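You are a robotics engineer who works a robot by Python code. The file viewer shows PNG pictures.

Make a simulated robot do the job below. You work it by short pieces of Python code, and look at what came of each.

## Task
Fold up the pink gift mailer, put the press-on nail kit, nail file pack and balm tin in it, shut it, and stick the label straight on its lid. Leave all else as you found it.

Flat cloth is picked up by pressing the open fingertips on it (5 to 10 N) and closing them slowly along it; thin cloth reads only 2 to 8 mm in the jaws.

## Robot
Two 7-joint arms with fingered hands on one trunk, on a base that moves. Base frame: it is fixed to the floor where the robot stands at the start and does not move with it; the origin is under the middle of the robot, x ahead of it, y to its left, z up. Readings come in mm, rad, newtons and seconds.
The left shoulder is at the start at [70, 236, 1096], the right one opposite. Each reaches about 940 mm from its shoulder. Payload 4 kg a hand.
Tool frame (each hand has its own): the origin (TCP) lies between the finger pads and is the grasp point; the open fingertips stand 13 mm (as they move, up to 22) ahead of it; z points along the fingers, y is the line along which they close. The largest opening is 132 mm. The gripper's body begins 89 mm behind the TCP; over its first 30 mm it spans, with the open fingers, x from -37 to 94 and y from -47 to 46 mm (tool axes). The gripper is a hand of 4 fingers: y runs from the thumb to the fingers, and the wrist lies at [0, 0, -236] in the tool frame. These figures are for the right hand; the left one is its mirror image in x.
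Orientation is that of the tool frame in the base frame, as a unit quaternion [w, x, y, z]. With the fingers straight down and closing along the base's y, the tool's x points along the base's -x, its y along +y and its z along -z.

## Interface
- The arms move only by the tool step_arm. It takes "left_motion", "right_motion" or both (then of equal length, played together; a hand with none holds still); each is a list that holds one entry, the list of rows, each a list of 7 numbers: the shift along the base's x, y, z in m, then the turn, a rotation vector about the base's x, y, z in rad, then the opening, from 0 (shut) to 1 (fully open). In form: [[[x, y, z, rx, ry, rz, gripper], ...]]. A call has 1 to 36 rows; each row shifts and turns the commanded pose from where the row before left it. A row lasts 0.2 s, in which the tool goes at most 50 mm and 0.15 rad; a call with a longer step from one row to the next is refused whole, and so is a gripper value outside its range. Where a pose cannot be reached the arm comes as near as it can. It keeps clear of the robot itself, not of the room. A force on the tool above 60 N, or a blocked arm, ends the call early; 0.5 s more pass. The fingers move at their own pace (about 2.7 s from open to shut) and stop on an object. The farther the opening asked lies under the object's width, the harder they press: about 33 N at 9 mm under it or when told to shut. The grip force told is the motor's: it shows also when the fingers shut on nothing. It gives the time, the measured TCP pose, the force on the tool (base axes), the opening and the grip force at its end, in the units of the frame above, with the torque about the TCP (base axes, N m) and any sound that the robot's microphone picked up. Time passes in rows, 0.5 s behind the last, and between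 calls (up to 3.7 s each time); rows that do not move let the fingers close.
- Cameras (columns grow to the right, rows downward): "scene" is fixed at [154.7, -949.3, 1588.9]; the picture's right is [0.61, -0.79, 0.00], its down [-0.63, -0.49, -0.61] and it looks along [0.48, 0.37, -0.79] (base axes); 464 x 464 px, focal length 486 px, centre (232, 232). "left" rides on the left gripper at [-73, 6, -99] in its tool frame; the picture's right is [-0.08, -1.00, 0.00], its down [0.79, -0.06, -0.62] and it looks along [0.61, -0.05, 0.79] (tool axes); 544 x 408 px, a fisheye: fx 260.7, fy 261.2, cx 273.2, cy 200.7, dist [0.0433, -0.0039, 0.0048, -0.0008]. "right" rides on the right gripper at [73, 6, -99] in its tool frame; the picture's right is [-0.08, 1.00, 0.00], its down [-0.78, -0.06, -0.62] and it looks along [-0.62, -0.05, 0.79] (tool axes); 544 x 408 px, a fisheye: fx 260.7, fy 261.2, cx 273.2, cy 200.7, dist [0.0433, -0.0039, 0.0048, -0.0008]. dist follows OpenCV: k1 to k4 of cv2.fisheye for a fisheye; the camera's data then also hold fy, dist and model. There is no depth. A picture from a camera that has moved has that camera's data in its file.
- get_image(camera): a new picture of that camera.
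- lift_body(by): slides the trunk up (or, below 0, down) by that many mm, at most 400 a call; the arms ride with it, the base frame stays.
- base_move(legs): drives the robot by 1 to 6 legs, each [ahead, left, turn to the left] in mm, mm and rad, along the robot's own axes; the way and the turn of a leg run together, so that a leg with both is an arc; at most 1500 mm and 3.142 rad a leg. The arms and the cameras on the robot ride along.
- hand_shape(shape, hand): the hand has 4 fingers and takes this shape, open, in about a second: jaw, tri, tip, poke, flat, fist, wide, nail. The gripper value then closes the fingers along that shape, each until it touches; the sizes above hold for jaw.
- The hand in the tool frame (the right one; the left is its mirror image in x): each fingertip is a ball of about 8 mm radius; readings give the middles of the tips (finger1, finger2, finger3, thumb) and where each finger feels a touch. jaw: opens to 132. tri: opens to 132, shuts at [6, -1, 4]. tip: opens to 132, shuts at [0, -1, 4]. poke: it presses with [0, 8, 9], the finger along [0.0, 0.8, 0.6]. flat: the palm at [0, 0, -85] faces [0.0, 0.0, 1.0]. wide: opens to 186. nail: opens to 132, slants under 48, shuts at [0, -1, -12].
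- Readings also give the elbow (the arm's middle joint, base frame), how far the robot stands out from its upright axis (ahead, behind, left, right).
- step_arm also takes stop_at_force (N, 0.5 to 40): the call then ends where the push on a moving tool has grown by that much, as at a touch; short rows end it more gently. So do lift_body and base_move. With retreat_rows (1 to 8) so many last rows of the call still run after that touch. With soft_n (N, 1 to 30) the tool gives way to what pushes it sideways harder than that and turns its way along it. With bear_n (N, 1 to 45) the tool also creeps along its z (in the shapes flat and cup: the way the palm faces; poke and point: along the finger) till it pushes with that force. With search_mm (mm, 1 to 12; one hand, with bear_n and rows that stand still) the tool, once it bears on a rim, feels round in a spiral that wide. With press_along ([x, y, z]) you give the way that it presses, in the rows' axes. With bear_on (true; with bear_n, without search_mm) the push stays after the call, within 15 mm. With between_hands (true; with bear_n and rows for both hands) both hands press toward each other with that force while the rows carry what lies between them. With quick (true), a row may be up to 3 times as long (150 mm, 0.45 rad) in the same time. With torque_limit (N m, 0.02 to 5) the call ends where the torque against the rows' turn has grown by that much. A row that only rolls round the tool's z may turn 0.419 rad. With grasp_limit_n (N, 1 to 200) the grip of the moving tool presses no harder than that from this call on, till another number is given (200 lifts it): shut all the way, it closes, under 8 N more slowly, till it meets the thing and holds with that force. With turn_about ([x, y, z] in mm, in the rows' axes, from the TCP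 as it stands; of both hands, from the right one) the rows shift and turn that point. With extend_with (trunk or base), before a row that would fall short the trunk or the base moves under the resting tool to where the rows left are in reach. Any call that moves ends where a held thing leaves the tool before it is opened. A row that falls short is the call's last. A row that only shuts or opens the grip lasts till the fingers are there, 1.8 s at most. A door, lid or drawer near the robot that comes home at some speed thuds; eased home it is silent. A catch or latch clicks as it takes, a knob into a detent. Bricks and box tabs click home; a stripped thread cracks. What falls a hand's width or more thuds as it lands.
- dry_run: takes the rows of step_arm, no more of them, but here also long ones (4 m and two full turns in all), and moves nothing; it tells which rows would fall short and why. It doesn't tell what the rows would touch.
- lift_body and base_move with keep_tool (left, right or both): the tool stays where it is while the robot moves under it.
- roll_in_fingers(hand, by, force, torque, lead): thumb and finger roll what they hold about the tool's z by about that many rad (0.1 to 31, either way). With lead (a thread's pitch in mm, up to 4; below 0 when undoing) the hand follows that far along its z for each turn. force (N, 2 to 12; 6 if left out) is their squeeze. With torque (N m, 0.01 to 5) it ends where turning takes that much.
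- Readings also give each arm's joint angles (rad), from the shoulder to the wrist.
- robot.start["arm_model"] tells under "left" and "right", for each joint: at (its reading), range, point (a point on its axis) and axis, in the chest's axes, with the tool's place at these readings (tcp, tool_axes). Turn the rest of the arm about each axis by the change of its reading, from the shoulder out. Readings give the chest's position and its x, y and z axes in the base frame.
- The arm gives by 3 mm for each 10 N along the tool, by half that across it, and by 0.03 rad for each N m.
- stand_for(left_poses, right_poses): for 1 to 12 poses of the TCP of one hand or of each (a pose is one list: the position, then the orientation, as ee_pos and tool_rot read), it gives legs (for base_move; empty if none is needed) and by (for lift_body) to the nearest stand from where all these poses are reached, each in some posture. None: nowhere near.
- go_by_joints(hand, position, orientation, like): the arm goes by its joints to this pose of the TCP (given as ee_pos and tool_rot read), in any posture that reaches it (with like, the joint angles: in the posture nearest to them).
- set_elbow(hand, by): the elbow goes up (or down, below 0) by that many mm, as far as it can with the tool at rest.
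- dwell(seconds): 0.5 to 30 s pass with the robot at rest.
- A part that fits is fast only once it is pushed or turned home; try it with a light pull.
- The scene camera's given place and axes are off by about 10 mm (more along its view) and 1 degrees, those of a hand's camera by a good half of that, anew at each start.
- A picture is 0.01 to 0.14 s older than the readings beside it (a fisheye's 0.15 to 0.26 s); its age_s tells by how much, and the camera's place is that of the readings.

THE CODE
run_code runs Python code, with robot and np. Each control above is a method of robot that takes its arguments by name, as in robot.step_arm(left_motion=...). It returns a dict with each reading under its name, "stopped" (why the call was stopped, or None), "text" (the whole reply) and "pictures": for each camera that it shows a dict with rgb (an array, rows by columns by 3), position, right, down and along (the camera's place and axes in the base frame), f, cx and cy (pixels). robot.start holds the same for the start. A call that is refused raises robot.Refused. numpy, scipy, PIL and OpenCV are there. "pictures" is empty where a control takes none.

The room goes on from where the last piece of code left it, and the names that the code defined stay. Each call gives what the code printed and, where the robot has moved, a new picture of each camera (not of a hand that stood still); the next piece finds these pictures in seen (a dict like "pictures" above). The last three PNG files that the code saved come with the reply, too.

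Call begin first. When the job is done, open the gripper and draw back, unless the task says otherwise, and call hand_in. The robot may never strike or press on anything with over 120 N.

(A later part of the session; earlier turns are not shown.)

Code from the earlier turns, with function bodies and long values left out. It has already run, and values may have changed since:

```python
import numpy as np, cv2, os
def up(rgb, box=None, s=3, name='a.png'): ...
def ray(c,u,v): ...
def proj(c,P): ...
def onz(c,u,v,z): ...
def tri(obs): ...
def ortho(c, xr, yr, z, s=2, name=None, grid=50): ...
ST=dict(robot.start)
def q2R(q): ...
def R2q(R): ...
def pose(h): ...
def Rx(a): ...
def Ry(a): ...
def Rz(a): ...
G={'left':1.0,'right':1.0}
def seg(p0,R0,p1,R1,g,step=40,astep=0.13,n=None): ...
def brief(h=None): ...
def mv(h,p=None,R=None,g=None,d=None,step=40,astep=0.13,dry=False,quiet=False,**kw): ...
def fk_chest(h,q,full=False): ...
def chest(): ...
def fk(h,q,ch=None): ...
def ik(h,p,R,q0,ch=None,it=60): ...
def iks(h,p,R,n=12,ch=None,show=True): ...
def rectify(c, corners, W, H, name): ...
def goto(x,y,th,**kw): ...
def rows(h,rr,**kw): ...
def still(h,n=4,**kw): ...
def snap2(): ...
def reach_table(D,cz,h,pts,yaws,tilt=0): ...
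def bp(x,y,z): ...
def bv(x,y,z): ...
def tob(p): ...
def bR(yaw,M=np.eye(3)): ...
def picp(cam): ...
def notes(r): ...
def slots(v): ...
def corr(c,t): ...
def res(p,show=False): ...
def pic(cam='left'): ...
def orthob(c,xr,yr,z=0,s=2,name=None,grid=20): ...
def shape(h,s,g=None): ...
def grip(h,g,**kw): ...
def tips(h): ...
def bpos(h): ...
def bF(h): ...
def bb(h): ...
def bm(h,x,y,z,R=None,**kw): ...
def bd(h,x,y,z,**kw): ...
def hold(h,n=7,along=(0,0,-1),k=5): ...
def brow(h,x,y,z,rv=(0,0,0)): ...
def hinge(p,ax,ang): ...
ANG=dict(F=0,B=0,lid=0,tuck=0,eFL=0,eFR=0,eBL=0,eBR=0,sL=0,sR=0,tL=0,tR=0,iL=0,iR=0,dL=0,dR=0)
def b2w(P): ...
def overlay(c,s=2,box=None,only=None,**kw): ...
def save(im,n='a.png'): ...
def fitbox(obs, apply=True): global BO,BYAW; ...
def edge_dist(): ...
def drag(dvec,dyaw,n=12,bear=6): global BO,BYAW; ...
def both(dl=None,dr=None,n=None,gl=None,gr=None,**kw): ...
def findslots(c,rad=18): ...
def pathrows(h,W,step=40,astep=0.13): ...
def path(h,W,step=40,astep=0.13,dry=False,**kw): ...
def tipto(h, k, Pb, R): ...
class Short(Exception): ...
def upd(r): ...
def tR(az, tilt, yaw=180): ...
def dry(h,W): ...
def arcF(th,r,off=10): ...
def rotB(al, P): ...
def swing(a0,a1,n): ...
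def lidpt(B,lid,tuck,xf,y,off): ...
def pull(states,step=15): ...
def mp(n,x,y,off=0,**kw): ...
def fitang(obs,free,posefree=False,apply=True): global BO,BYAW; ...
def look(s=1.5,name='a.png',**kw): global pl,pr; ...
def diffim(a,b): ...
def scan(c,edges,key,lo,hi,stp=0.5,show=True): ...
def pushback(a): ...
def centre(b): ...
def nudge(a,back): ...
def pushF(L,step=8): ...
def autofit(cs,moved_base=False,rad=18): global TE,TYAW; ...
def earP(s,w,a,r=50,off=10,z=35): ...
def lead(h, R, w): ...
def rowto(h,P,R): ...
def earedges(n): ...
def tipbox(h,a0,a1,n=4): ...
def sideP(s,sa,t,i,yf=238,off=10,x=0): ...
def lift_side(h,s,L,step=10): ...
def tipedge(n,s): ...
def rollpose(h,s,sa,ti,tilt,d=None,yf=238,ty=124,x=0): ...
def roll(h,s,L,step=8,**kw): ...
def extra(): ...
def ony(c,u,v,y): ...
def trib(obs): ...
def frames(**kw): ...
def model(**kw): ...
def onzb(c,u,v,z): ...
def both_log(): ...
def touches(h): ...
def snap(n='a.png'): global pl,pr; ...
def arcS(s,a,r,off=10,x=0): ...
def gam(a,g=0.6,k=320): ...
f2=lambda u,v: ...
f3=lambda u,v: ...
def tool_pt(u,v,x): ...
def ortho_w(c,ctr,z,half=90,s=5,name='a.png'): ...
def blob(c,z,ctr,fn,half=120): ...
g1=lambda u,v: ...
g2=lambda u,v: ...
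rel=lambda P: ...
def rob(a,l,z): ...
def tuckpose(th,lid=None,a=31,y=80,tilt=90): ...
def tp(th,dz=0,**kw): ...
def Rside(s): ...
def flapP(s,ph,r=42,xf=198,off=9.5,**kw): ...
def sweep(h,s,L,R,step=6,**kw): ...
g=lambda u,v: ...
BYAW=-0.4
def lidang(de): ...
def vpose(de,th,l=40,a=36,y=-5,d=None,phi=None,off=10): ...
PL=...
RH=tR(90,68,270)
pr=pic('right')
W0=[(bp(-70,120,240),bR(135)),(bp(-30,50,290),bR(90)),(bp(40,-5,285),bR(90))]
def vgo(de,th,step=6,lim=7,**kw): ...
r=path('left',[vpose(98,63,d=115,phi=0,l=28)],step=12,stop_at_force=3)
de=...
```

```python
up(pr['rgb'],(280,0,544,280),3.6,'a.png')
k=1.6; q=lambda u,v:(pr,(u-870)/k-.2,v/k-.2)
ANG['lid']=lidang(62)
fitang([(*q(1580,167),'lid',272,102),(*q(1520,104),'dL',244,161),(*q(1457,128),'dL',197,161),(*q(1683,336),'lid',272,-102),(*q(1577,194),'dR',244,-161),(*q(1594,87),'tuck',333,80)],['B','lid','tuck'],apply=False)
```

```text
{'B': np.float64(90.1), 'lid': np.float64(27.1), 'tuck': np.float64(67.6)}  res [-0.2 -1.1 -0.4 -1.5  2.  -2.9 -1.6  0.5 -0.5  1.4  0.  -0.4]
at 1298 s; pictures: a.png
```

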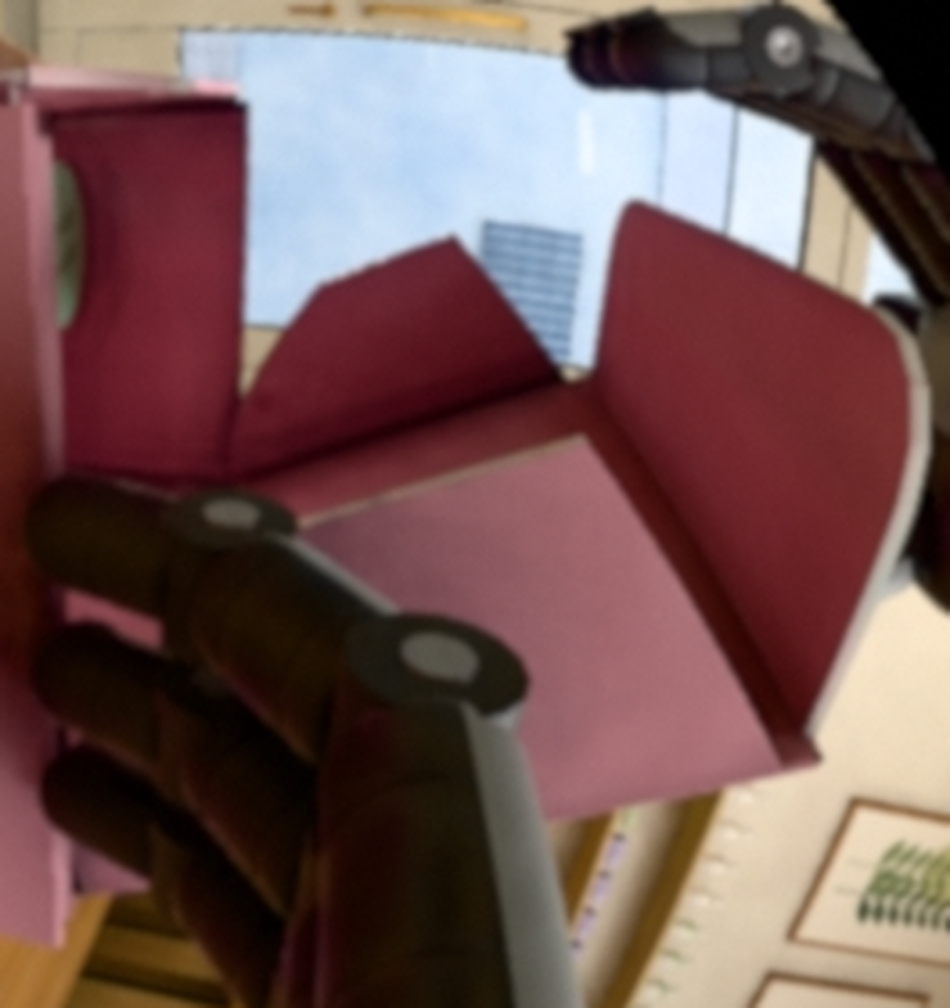

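```python
ANG.update(B=90,tuck=66)
ok=vgo(53,66,d=118,phi=0,l=38) and vgo(45,66,d=118,phi=0,l=40) and vgo(40,66,d=118,phi=0,l=40)
look(s=1.6,lid=lidang(40))
for a in [(40,62),(40,75),(36,87),(32,98),(29,103),(21,100)]:
    w=vpose(*a); print(a,tob(w[0]).round(),round(np.degrees(np.arcsin((Rz(BYAW).T@w[1])[0,2]))),round(w[2],2))
```

```text
left box [-42.7  -5.1 154.1] F [1.7 1.1 1.8] w 102.8 gf 0.1 | stop: 
    53 66 F [1.9 0.9 1.6] th [ 18.3  -4.8 150.5] f2 [-101.8   -5.2  149.1] [None, None, None, 1] | R [-1.4 -3.8 24.6] [   6.2 -124.1   61.7]
left box [-51.2  -6.3 144.3] F [0.6 0.1 2.8] w 102.6 gf 0.0 | stop: 
    45 66 F [0.9 1.2 2.7] th [  8.8  -6.6 141. ] f2 [-110.6   -6.5  139. ] [None, None, None, 1] | R [-1.  -5.1 24.2] [   6.2 -124.6   61.6]
left box [-58.1  -5.5 139.2] F [ 1.6 -2.1  1.6] w 102.8 gf 0.1 | stop: 
    40 66 F [ 1.6 -1.5  1.5] th [  2.3  -5.  135.8] f2 [-117.1   -5.1  134. ] [None, None, None, 1] | R [-1.3 -4.3 25. ] [   6.2 -124.3   61.6]
(40, 62) [-35.  -5. 146.] -11 0.44
(40, 75) [-34.  -5. 142.] -4 0.42
(36, 87) [-37.  -5. 131.] 5 0.39
(32, 98) [-39.  -5. 121.] 14 0.36
(29, 103) [-41.  -5. 115.] 20 0.34
(21, 100) [-47.  -5. 100.] 26 0.35
at 1303 s; pictures: scene, left, a.png
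```

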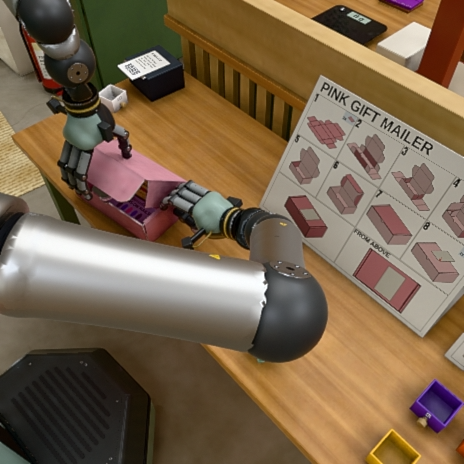

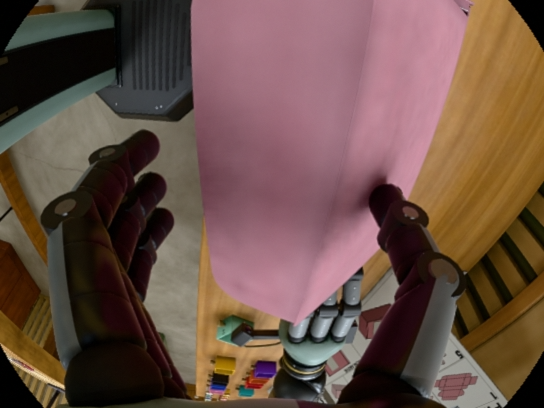

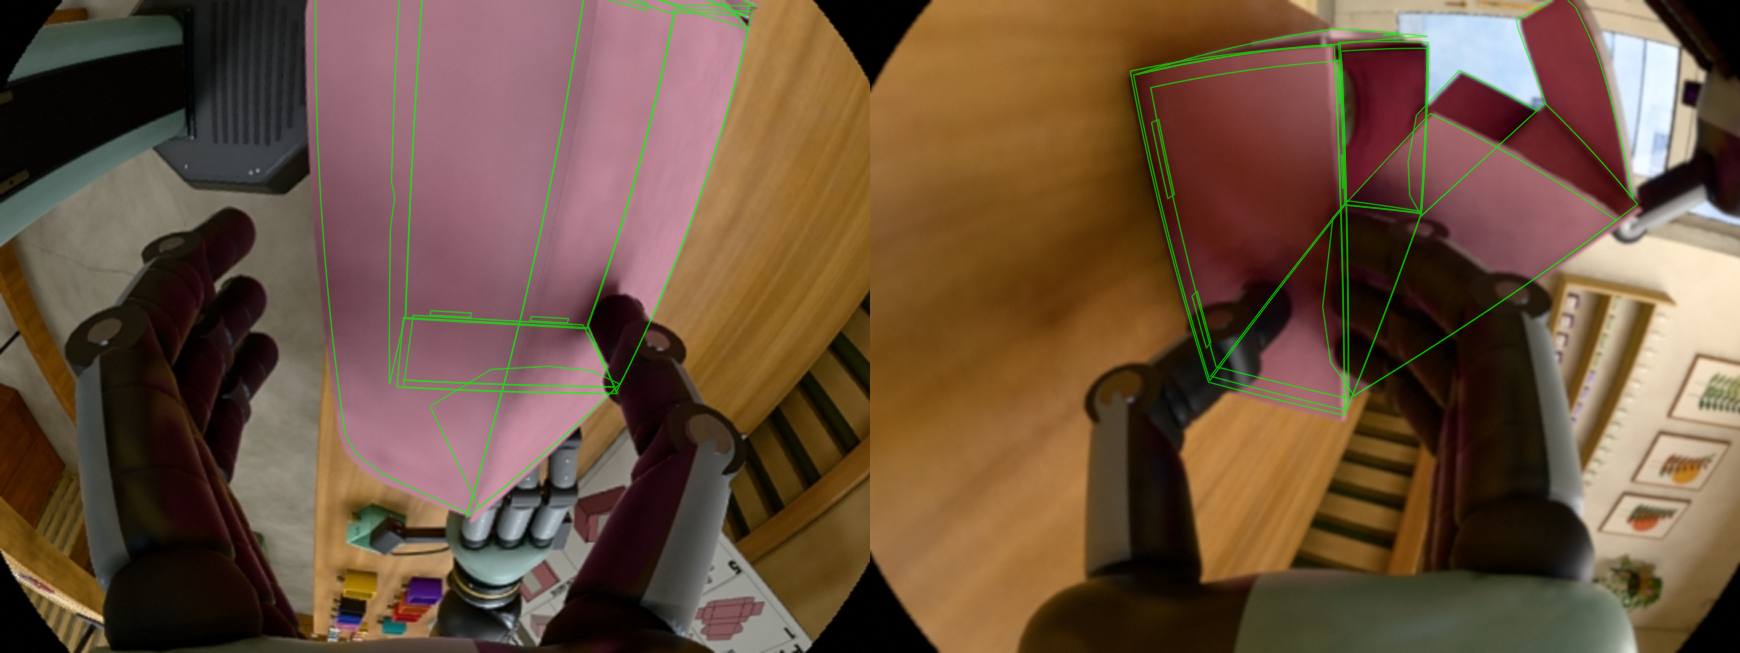

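```python
path('left',[vpose(40,60,d=d,phi=ph) for d,ph in [(110,-4),(102,-7),(94,-9),(86,-11),(78,-12),(74,-12)]],step=3,astep=0.06); still('left',3); bb('left'); print(tips('left'))
for a in [(40,70),(39,78),(37,85),(35,91),(32,97)]:
    if not vgo(*a,step=3,lim=9): break
look(s=1.6,lid=lidang(a[0]),tuck=a[1])
```

```text
left box [-32.8  -2.8 147.9] F [1.4 0.6 0.8] w 67.2 gf 5.0 | stop: 
left box [-32.9  -3.1 147.9] F [2.1 0.1 0.6] w 50.0 gf 3.1 | stop: 
[[-67.7  20.1 150.7]
 [-66.8  -3.  149.7]
 [-67.2 -25.9 149. ]
 [ -0.7  -2.9 138.1]]
left box [-36.2  -5.  145.1] F [0.2 0.6 1.2] w 55.8 gf 0.0 | stop: 
    40 70 F [-0.3 -0.2  0.6] th [  1.7  -4.2 137.8] f2 [-71.8  -4.6 144.4] [] | R [-0.7 -3.8 22.8] [   6.2 -124.5   61.6]
left box [-35.8  -4.8 138.8] F [-1.1 -0.1  2.5] w 54.1 gf 0.0 | stop: 
    39 78 F [-1.8 -1.1  1.6] th [  1.   -4.5 134.4] f2 [-70.3  -4.8 134.6] [1, 1, 1, None] | R [-0.5 -4.  22.9] [   6.2 -124.7   61.7]
left box [-35.   -6.  134.1] F [-3.   0.1  2.7] w 51.8 gf 0.2 | stop: 
    37 85 F [-2.6  0.5  2.1] th [  0.2  -6.4 132.8] f2 [-68.   -5.1 127.2] [1, 1, 1, None] | R [-0.6 -3.6 22.9] [   6.2 -124.3   61.8]
left box [-39.3  -4.5 128. ] F [-3.1 -1.   1.8] w 50.9 gf 0.1 | stop: 
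    35 91 F [-2.8 -0.9  2.2] th [ -4.5  -4.6 129.8] f2 [-71.7  -5.  118.7] [1, 1, 1, None] | R [-0.7 -4.1 23.8] [   6.3 -124.6   61.5]
left box [-38.7  -4.9 122. ] F [-3.9  0.6  2.1] w 48.5 gf 0.0 | stop: 
    32 97 F [-4.1  0.7  1.9] th [ -5.7  -5.  126.4] f2 [-67.3  -4.4 109.5] [1, 1, 1, None] | R [-0.7 -4.7 23.9] [   6.3 -124.5   61.5]
at 1317 s; pictures: scene, left, a.png
```

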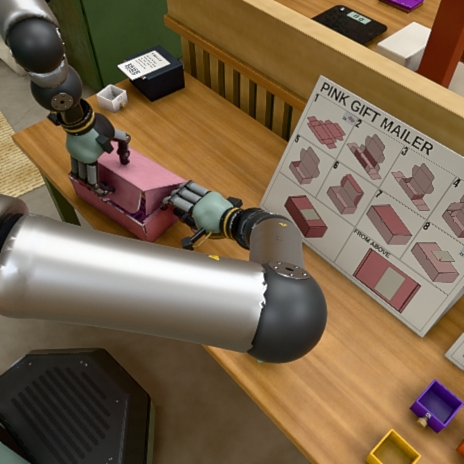

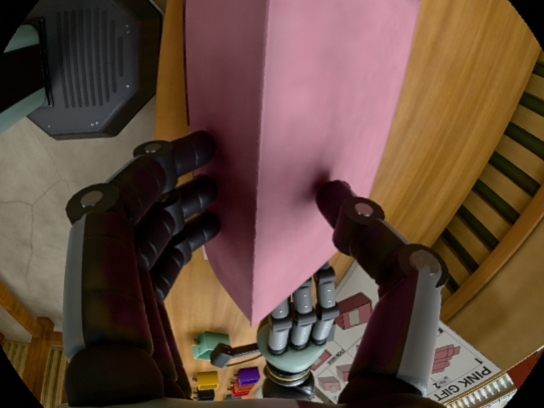

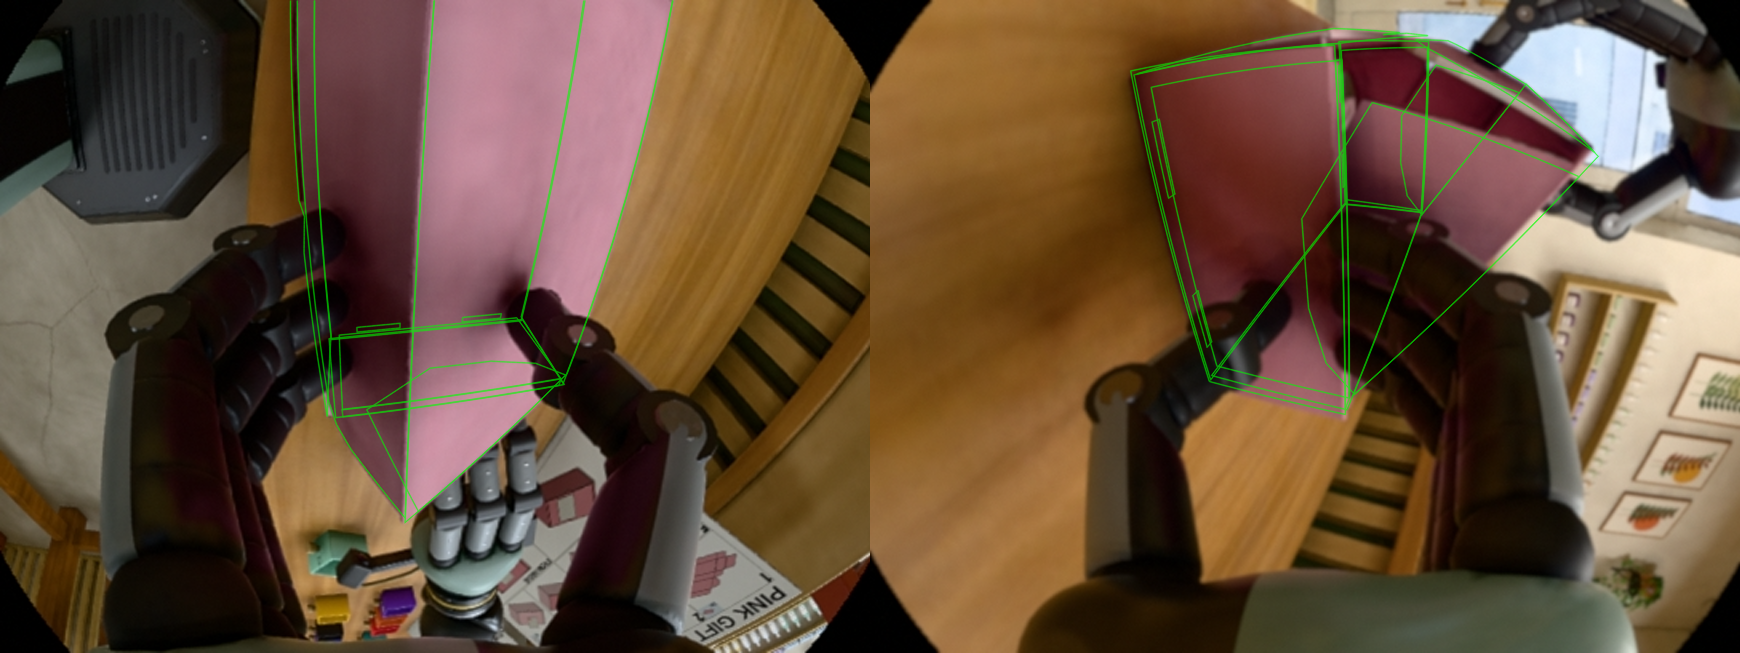

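```python
ANG.update(lid=lidang(31.3),tuck=96)
def avgpic(cam,n=4):
    ps=[pic(cam) for _ in range(n)]; c=dict(ps[-1]); c['rgb']=np.mean([p['rgb'] for p in ps],0).astype(np.uint8); return c
pr=avgpic('right'); pl=avgpic('left')
up(pr['rgb'],(260,0,470,130),6,'a.png'); save(overlay(pr,6,(260,0,470,130)),'b.png'); up(pl['rgb'],(165,0,265,330),3.2,'c.png')
```

```text
at 1317 s; pictures: a.png, b.png, c.png
```

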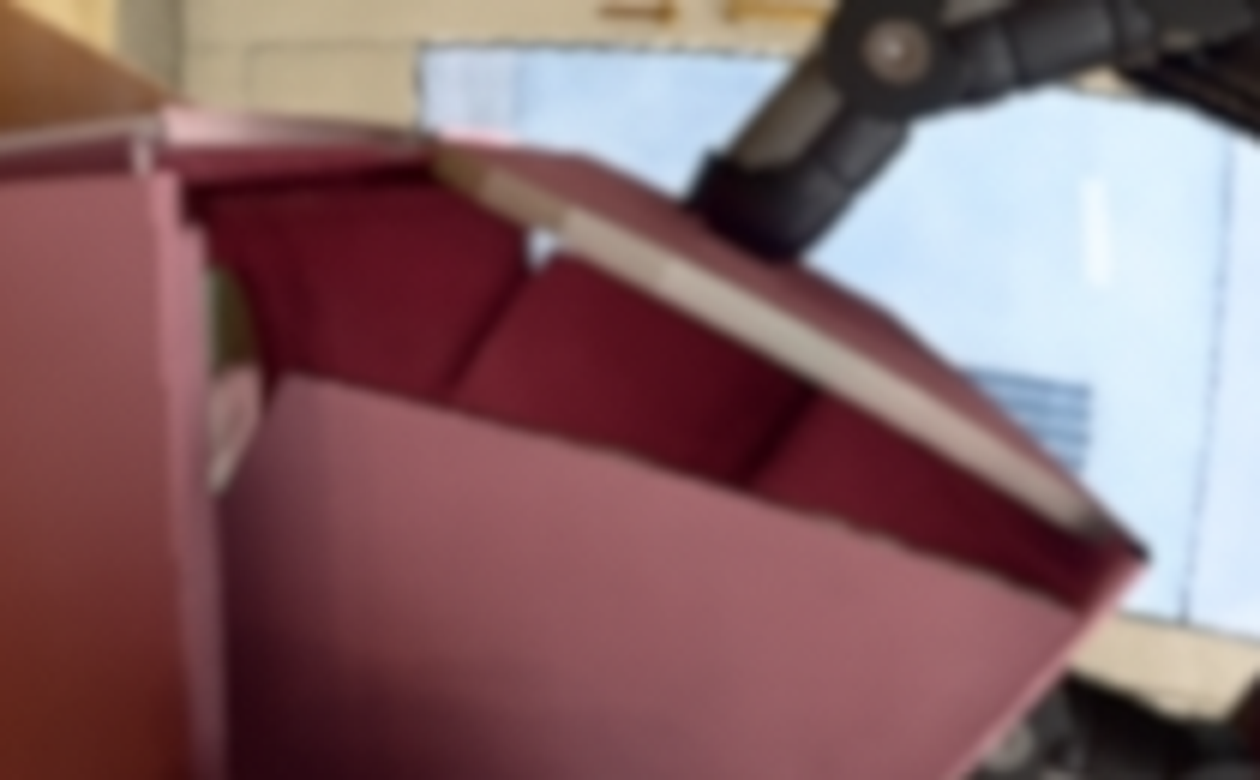

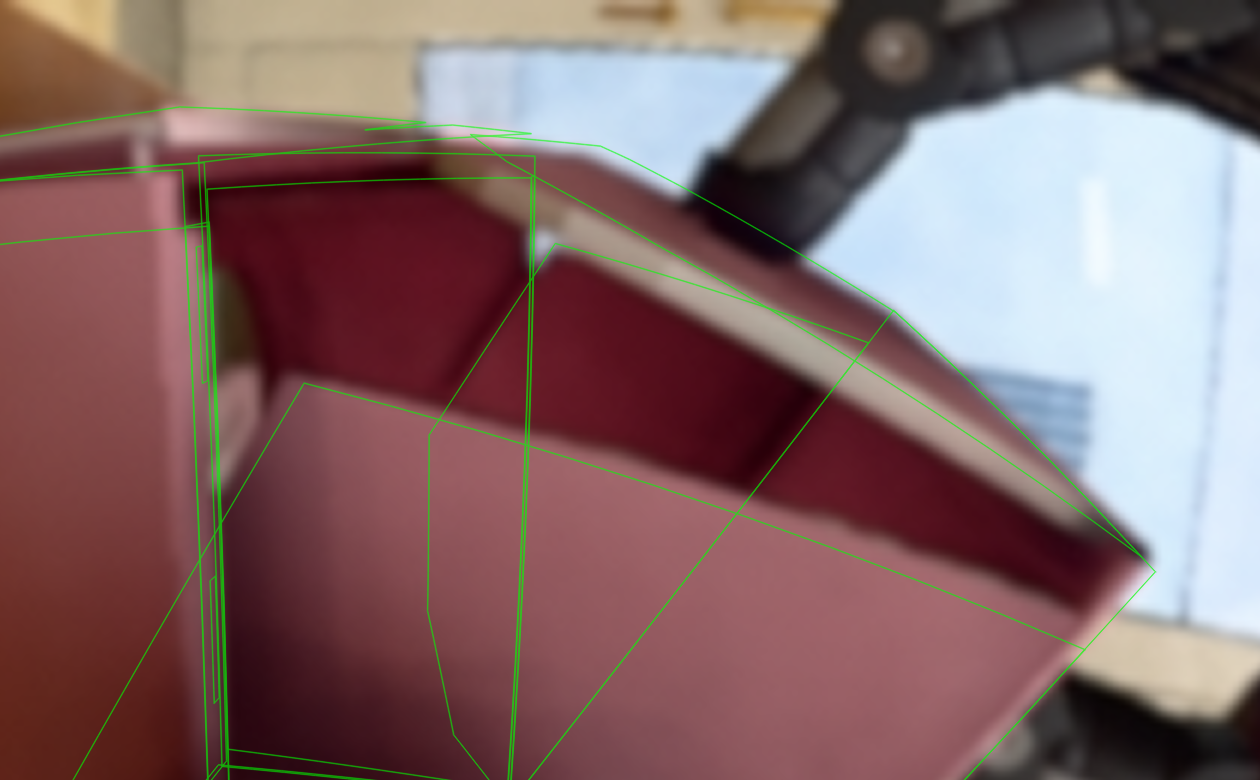

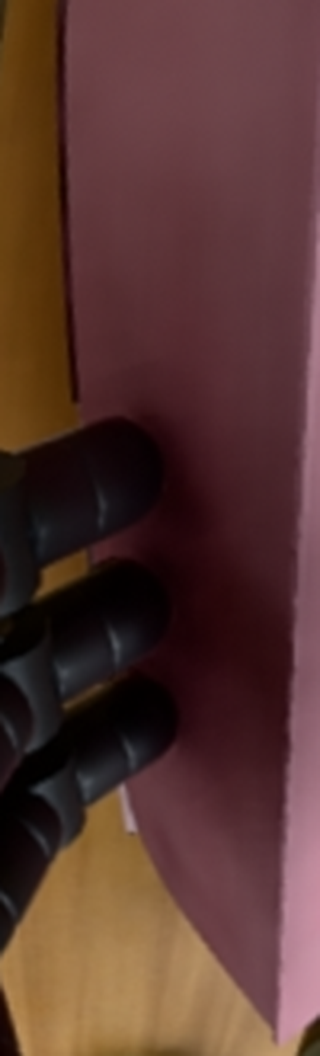

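```python
for a in [(30,100),(27.5,100),(25.5,100),(23.5,99.5),(21.5,98)]:
    if not vgo(*a,step=3,lim=7): break
ANG.update(lid=lidang(a[0]-1),tuck=a[1]+1)
pr=avgpic('right',2); pl=avgpic('left',2)
up(pr['rgb'],(260,0,470,130),6,'a.png'); up(pl['rgb'],(135,0,285,330),3.2,'c.png')
```

```text
left box [-41.5  -4.2 116.7] F [-3.7  1.6  1.7] w 46.7 gf 0.0 | stop: 
    30 100 F [-3.4  1.1  1.7] th [ -8.9  -4.1 123. ] f2 [-68.7  -5.1 102.7] [1, 1, 1, None] | R [-0.6 -4.6 23.7] [   6.4 -124.9   61.5]
left box [-41.6  -6.5 113.8] F [-4.4  1.2  2.1] w 47.2 gf 0.1 | stop: 
    27.5 100 F [-3.5  1.9  2. ] th [ -9.3  -6.7 121.7] f2 [-68.3  -6.2  97.4] [1, 1, 1, None] | R [-1.1 -4.  24.3] [   6.4 -124.4   61.7]
left box [-43.8  -5.3 107.7] F [-2.8 -1.1  1. ] w 47.3 gf 0.1 | stop: 
    25.5 100 F [-2.4 -1.1  1.4] th [-11.9  -4.9 116.6] f2 [-71.4  -4.7  90.8] [1, 1, 1, None] | R [-0.8 -4.  23.9] [   6.4 -124.7   61.4]
left box [-44.5  -4.7 103.6] F [-2.9 -0.6  2.7] w 47.1 gf 0.0 | stop: 
    23.5 99.5 F [-2.9  0.   1.4] th [-12.8  -4.7 113.7] f2 [-70.   -4.4  86.7] [1, 1, 1, None] | R [-0.6 -3.8 23.8] [   6.5 -124.7   61.5]
left box [-48.8  -4.2 100.9] F [-1.1  0.4  3. ] w 47.2 gf 0.0 | stop: 
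    21.5 98 F [0.1 0.2 1.9] th [-17.5  -4.8 111.9] f2 [-75.8  -4.4  82.6] [None, None, None, 1] | R [-0.9 -4.2 24.1] [   6.5 -124.6   61.5]
at 1326 s; pictures: scene, left, a.png, c.png
```

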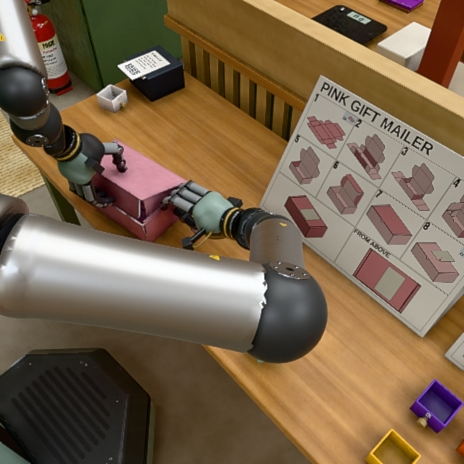

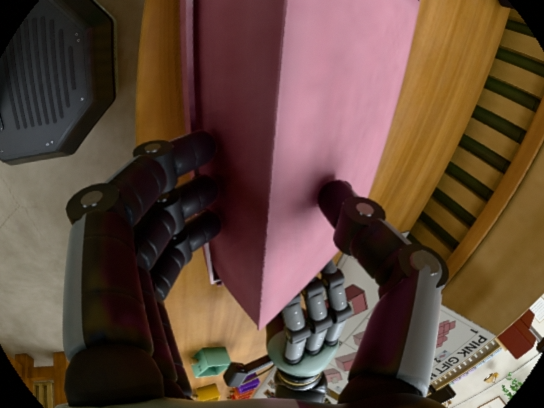

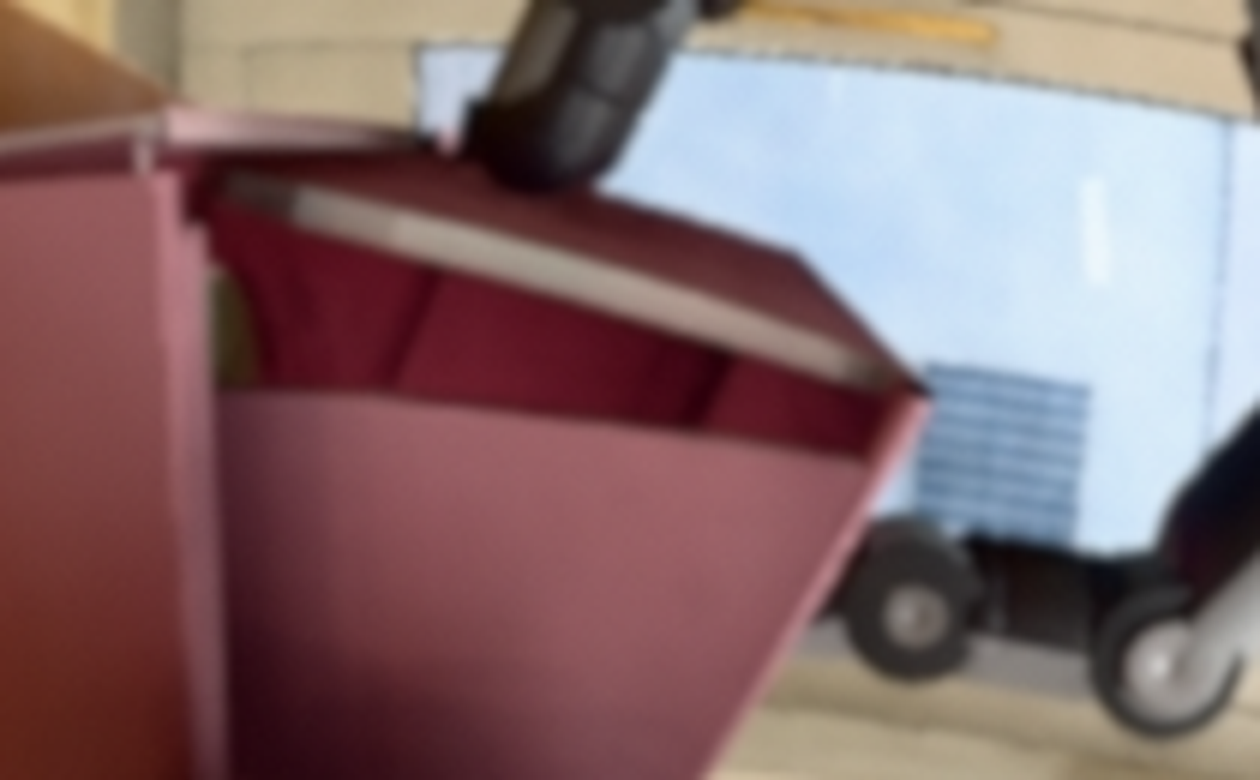

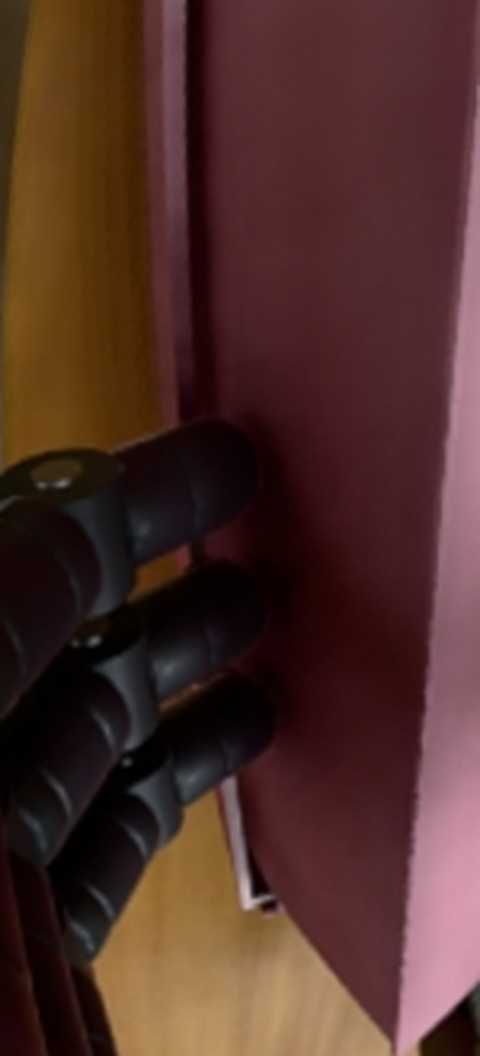

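```python
path('left',[vpose(20.5,97,d=d,phi=ph) for d,ph in [(66,20),(70,12),(74,4),(75,0)]],step=3,astep=0.06); still('left',2)
for de in (16,11,7,3.5,1,-1):
    if not vgo(de,92,step=3,lim=9,d=75,phi=0): break
extra(); ANG.update(lid=lidang(0),tuck=88)
look(s=1.6)
```

```text
left box [-53.6  -7.  114.1] F [-0.1 -0.3  2.9] w 60.3 gf 0.1 | stop: 
left box [-58.5  -3.7 105.8] F [ 1.8 -0.4  2.4] w 58.6 gf 0.2 | stop: 
    16 92 F [ 2.  -0.7  2.3] th [-19.7  -3.5 103.5] f2 [-95.8  -3.3 100. ] [None, None, None, 1] | R [-1.2 -3.6 24.3] [   6.5 -124.4   61.5]
left box [-60.2  -5.6  98.8] F [0.6 0.5 2.1] w 57.9 gf 0.1 | stop: 
    11 92 F [0.6 1.1 1.8] th [-22.7  -5.9  95.5] f2 [-97.5  -6.2  93.4] [None, None, None, 1] | R [-1.  -4.  23.9] [   6.5 -124.6   61.5]
left box [-63.1  -4.5  90.8] F [ 1.2 -0.7  2.7] w 59.2 gf 0.1 | stop: 
    7 92 F [ 0.5 -0.5  1.7] th [-22.8  -4.7  87.7] f2 [-100.2   -4.6   85.2] [None, None, None, 1] | R [-0.7 -4.2 24.1] [   6.5 -124.6   61.5]
left box [-63.2  -3.9  86.5] F [-0.1  0.6  1.4] w 58.0 gf 0.1 | stop: 
    3.5 92 F [ 0.7 -0.3  1.2] th [-25.1  -3.4  83.3] f2 [-100.7   -4.    80.3] [None, None, None, 1] | R [-1.  -3.8 24.5] [   6.5 -124.4   61.7]
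left box [-63.7  -4.3  84.5] F [0.6 0.7 2.2] w 58.0 gf 0.0 | stop: 
    1 92 F [0.1 0.1 1.2] th [-23.7  -3.5  80.9] f2 [-100.9   -4.8   78.4] [] | R [-0.5 -3.7 24.4] [   6.6 -124.3   61.6]
left box [-64.2  -7.2  76.9] F [0.4 0.6 3.4] w 59.1 gf 0.1 | stop: 
    -1 92 F [0.3 0.4 4.3] th [-25.2  -8.1  73. ] f2 [-101.1   -7.2   71.3] [None, None, None, 1] | R [-0.6 -4.2 24.5] [   6.5 -124.4   61.7]
[]
at 1340 s; pictures: scene, left, a.png
```

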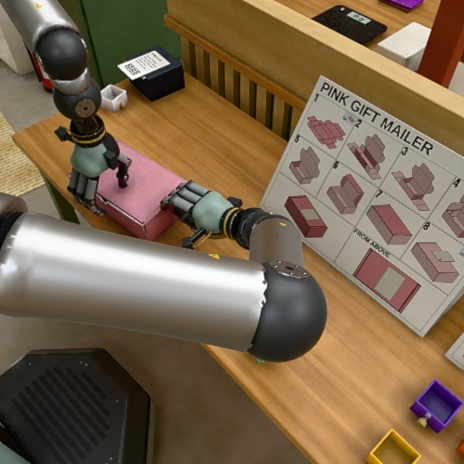

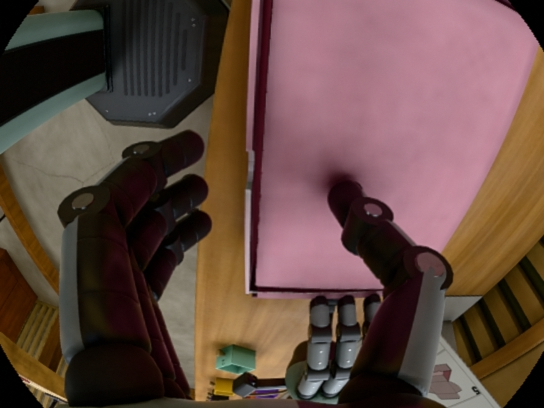

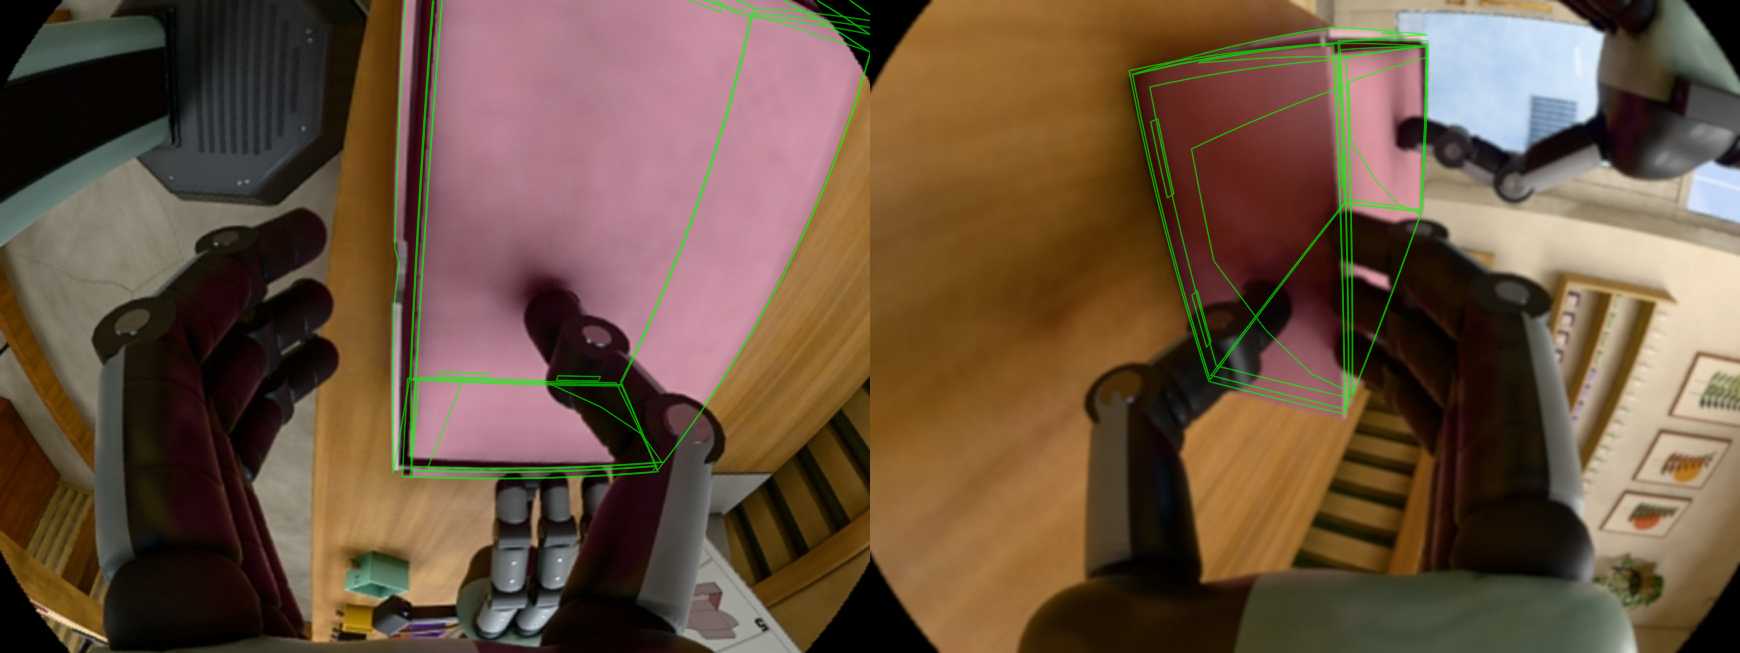

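```python
r=rows('left',[[0,0,0,0,0,0,G['left']]]*8,bear_n=8); bb('left'); extra(); print(tips('left')[3])
for i in range(8):
    rows('left',[brow('left',0,0,2)]+[brow('left',0,0,0)]*3); print(tips('left')[3],bF('left'),ST.get('left_touch'))
bd('left',0,0,40,step=10); still('left',3); extra()
look(s=1.6); up(pr['rgb'],(260,0,470,150),5,'b.png')
```

```text
left box [-63.7  -7.3  76.6] F [-0.2  1.   7. ] w 58.1 gf 0.1 | stop: 
[]
[-24.8  -8.2  72.6]
[-25.   -7.9  73. ] [-0.1  1.8  5.3] [None, None, None, [-1.3, -43.9, 14.1]]
[-23.8  -6.7  75.1] [ 0.2 -0.2 -0.1] None
[-24.2  -6.5  79.4] [ 0.1 -0.3 -0.2] None
[-23.3  -6.2  80.3] [ 0.1 -0.2  0. ] None
[-23.3  -5.1  83.1] [-0.1 -0.2  0.1] None
[-23.5  -6.3  85.8] [ 0.1 -0.1  0. ] None
[-23.3  -5.7  86.9] [-0.   0.1 -0.1] None
[-23.2  -6.9  88.3] [-0.   0.1 -0.2] None
left box [-64.7  -6.4 131.4] F [ 0.4  0.2 -0.2] w 59.1 gf 0.0 | stop: 
[]
at 1352 s; pictures: scene, left, a.png, b.png
```

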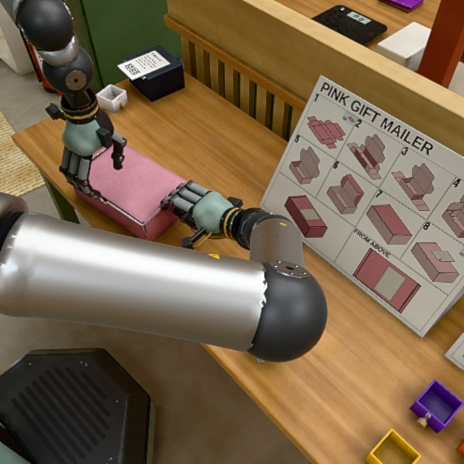

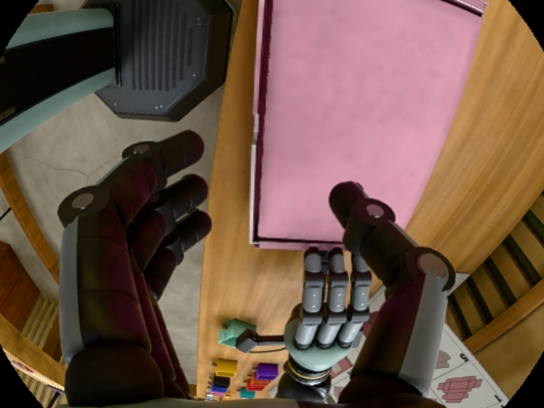

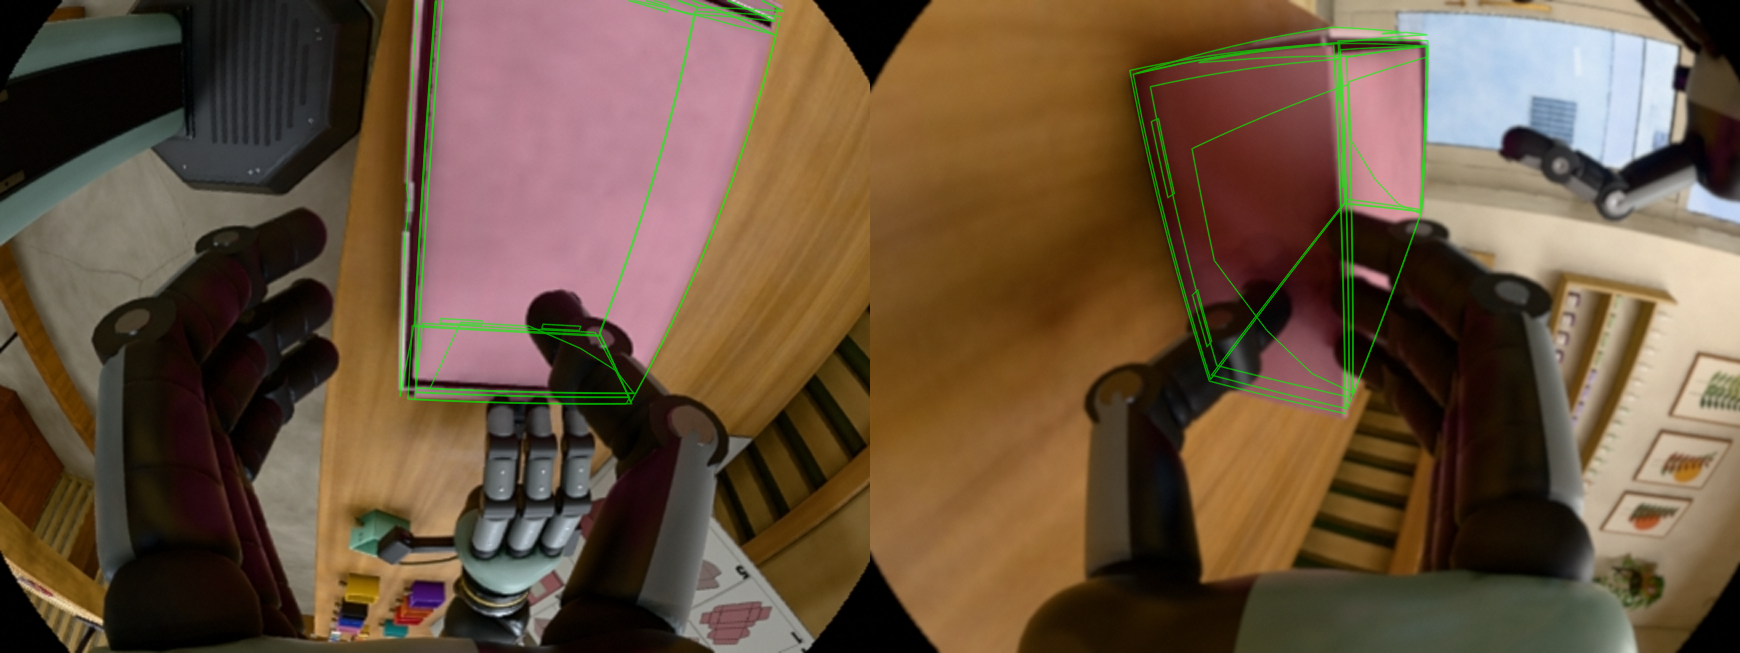

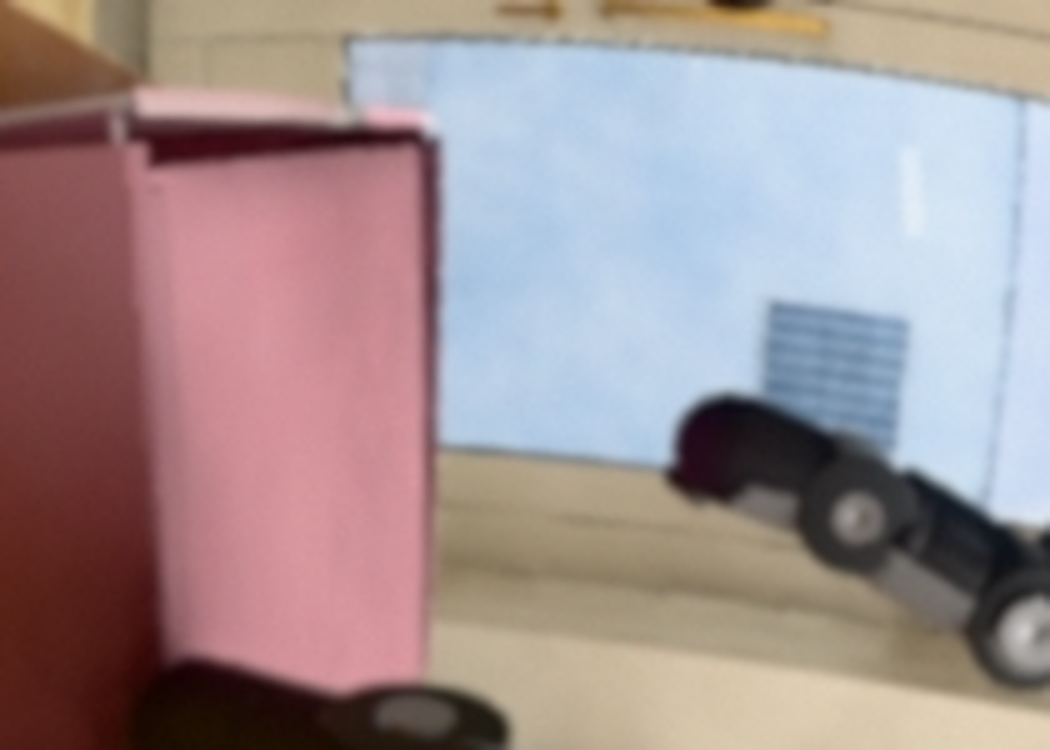

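```python
bd('right',0,-1,10,step=3); bd('right',0,-12,12,step=6); extra()
path('right',[(bp(0,-200,130),tR(90,45,270)),(bp(-40,-260,170),bR(0))],step=25)
upd(robot.dwell(seconds=4)); extra()
G['left']=1.0
path('left',[(bp(-30,-5,170),bR(135)),(bp(10,0,175),bR(180))]); still('left',2)
pl=avgpic('left',3); up(pl['rgb'],(110,0,440,260),4,'a.png'); orthob(pl,(-95,95),(-135,135),67,4.5,'b.png',grid=10);
```

```text
right box [   6.6 -124.6   65.4] F [ 2.1  1.4 10. ] w 11.2 gf 0.1 | stop: 
right box [   5.6 -137.6   72.4] F [ 0.5 -0.4 -1. ] w 12.2 gf 0.0 | stop: 
[]
right box [ -41.1 -260.3  169.7] F [-1.8  0.1  0.8] w 12.3 gf 0.0 | stop: 
[]
left box [  7.5  -0.7 175.9] F [-0.4  0.1 -0.1] w 131.9 gf 0.0 | stop:
at 1365 s; pictures: scene, right, left, a.png, b.png
```

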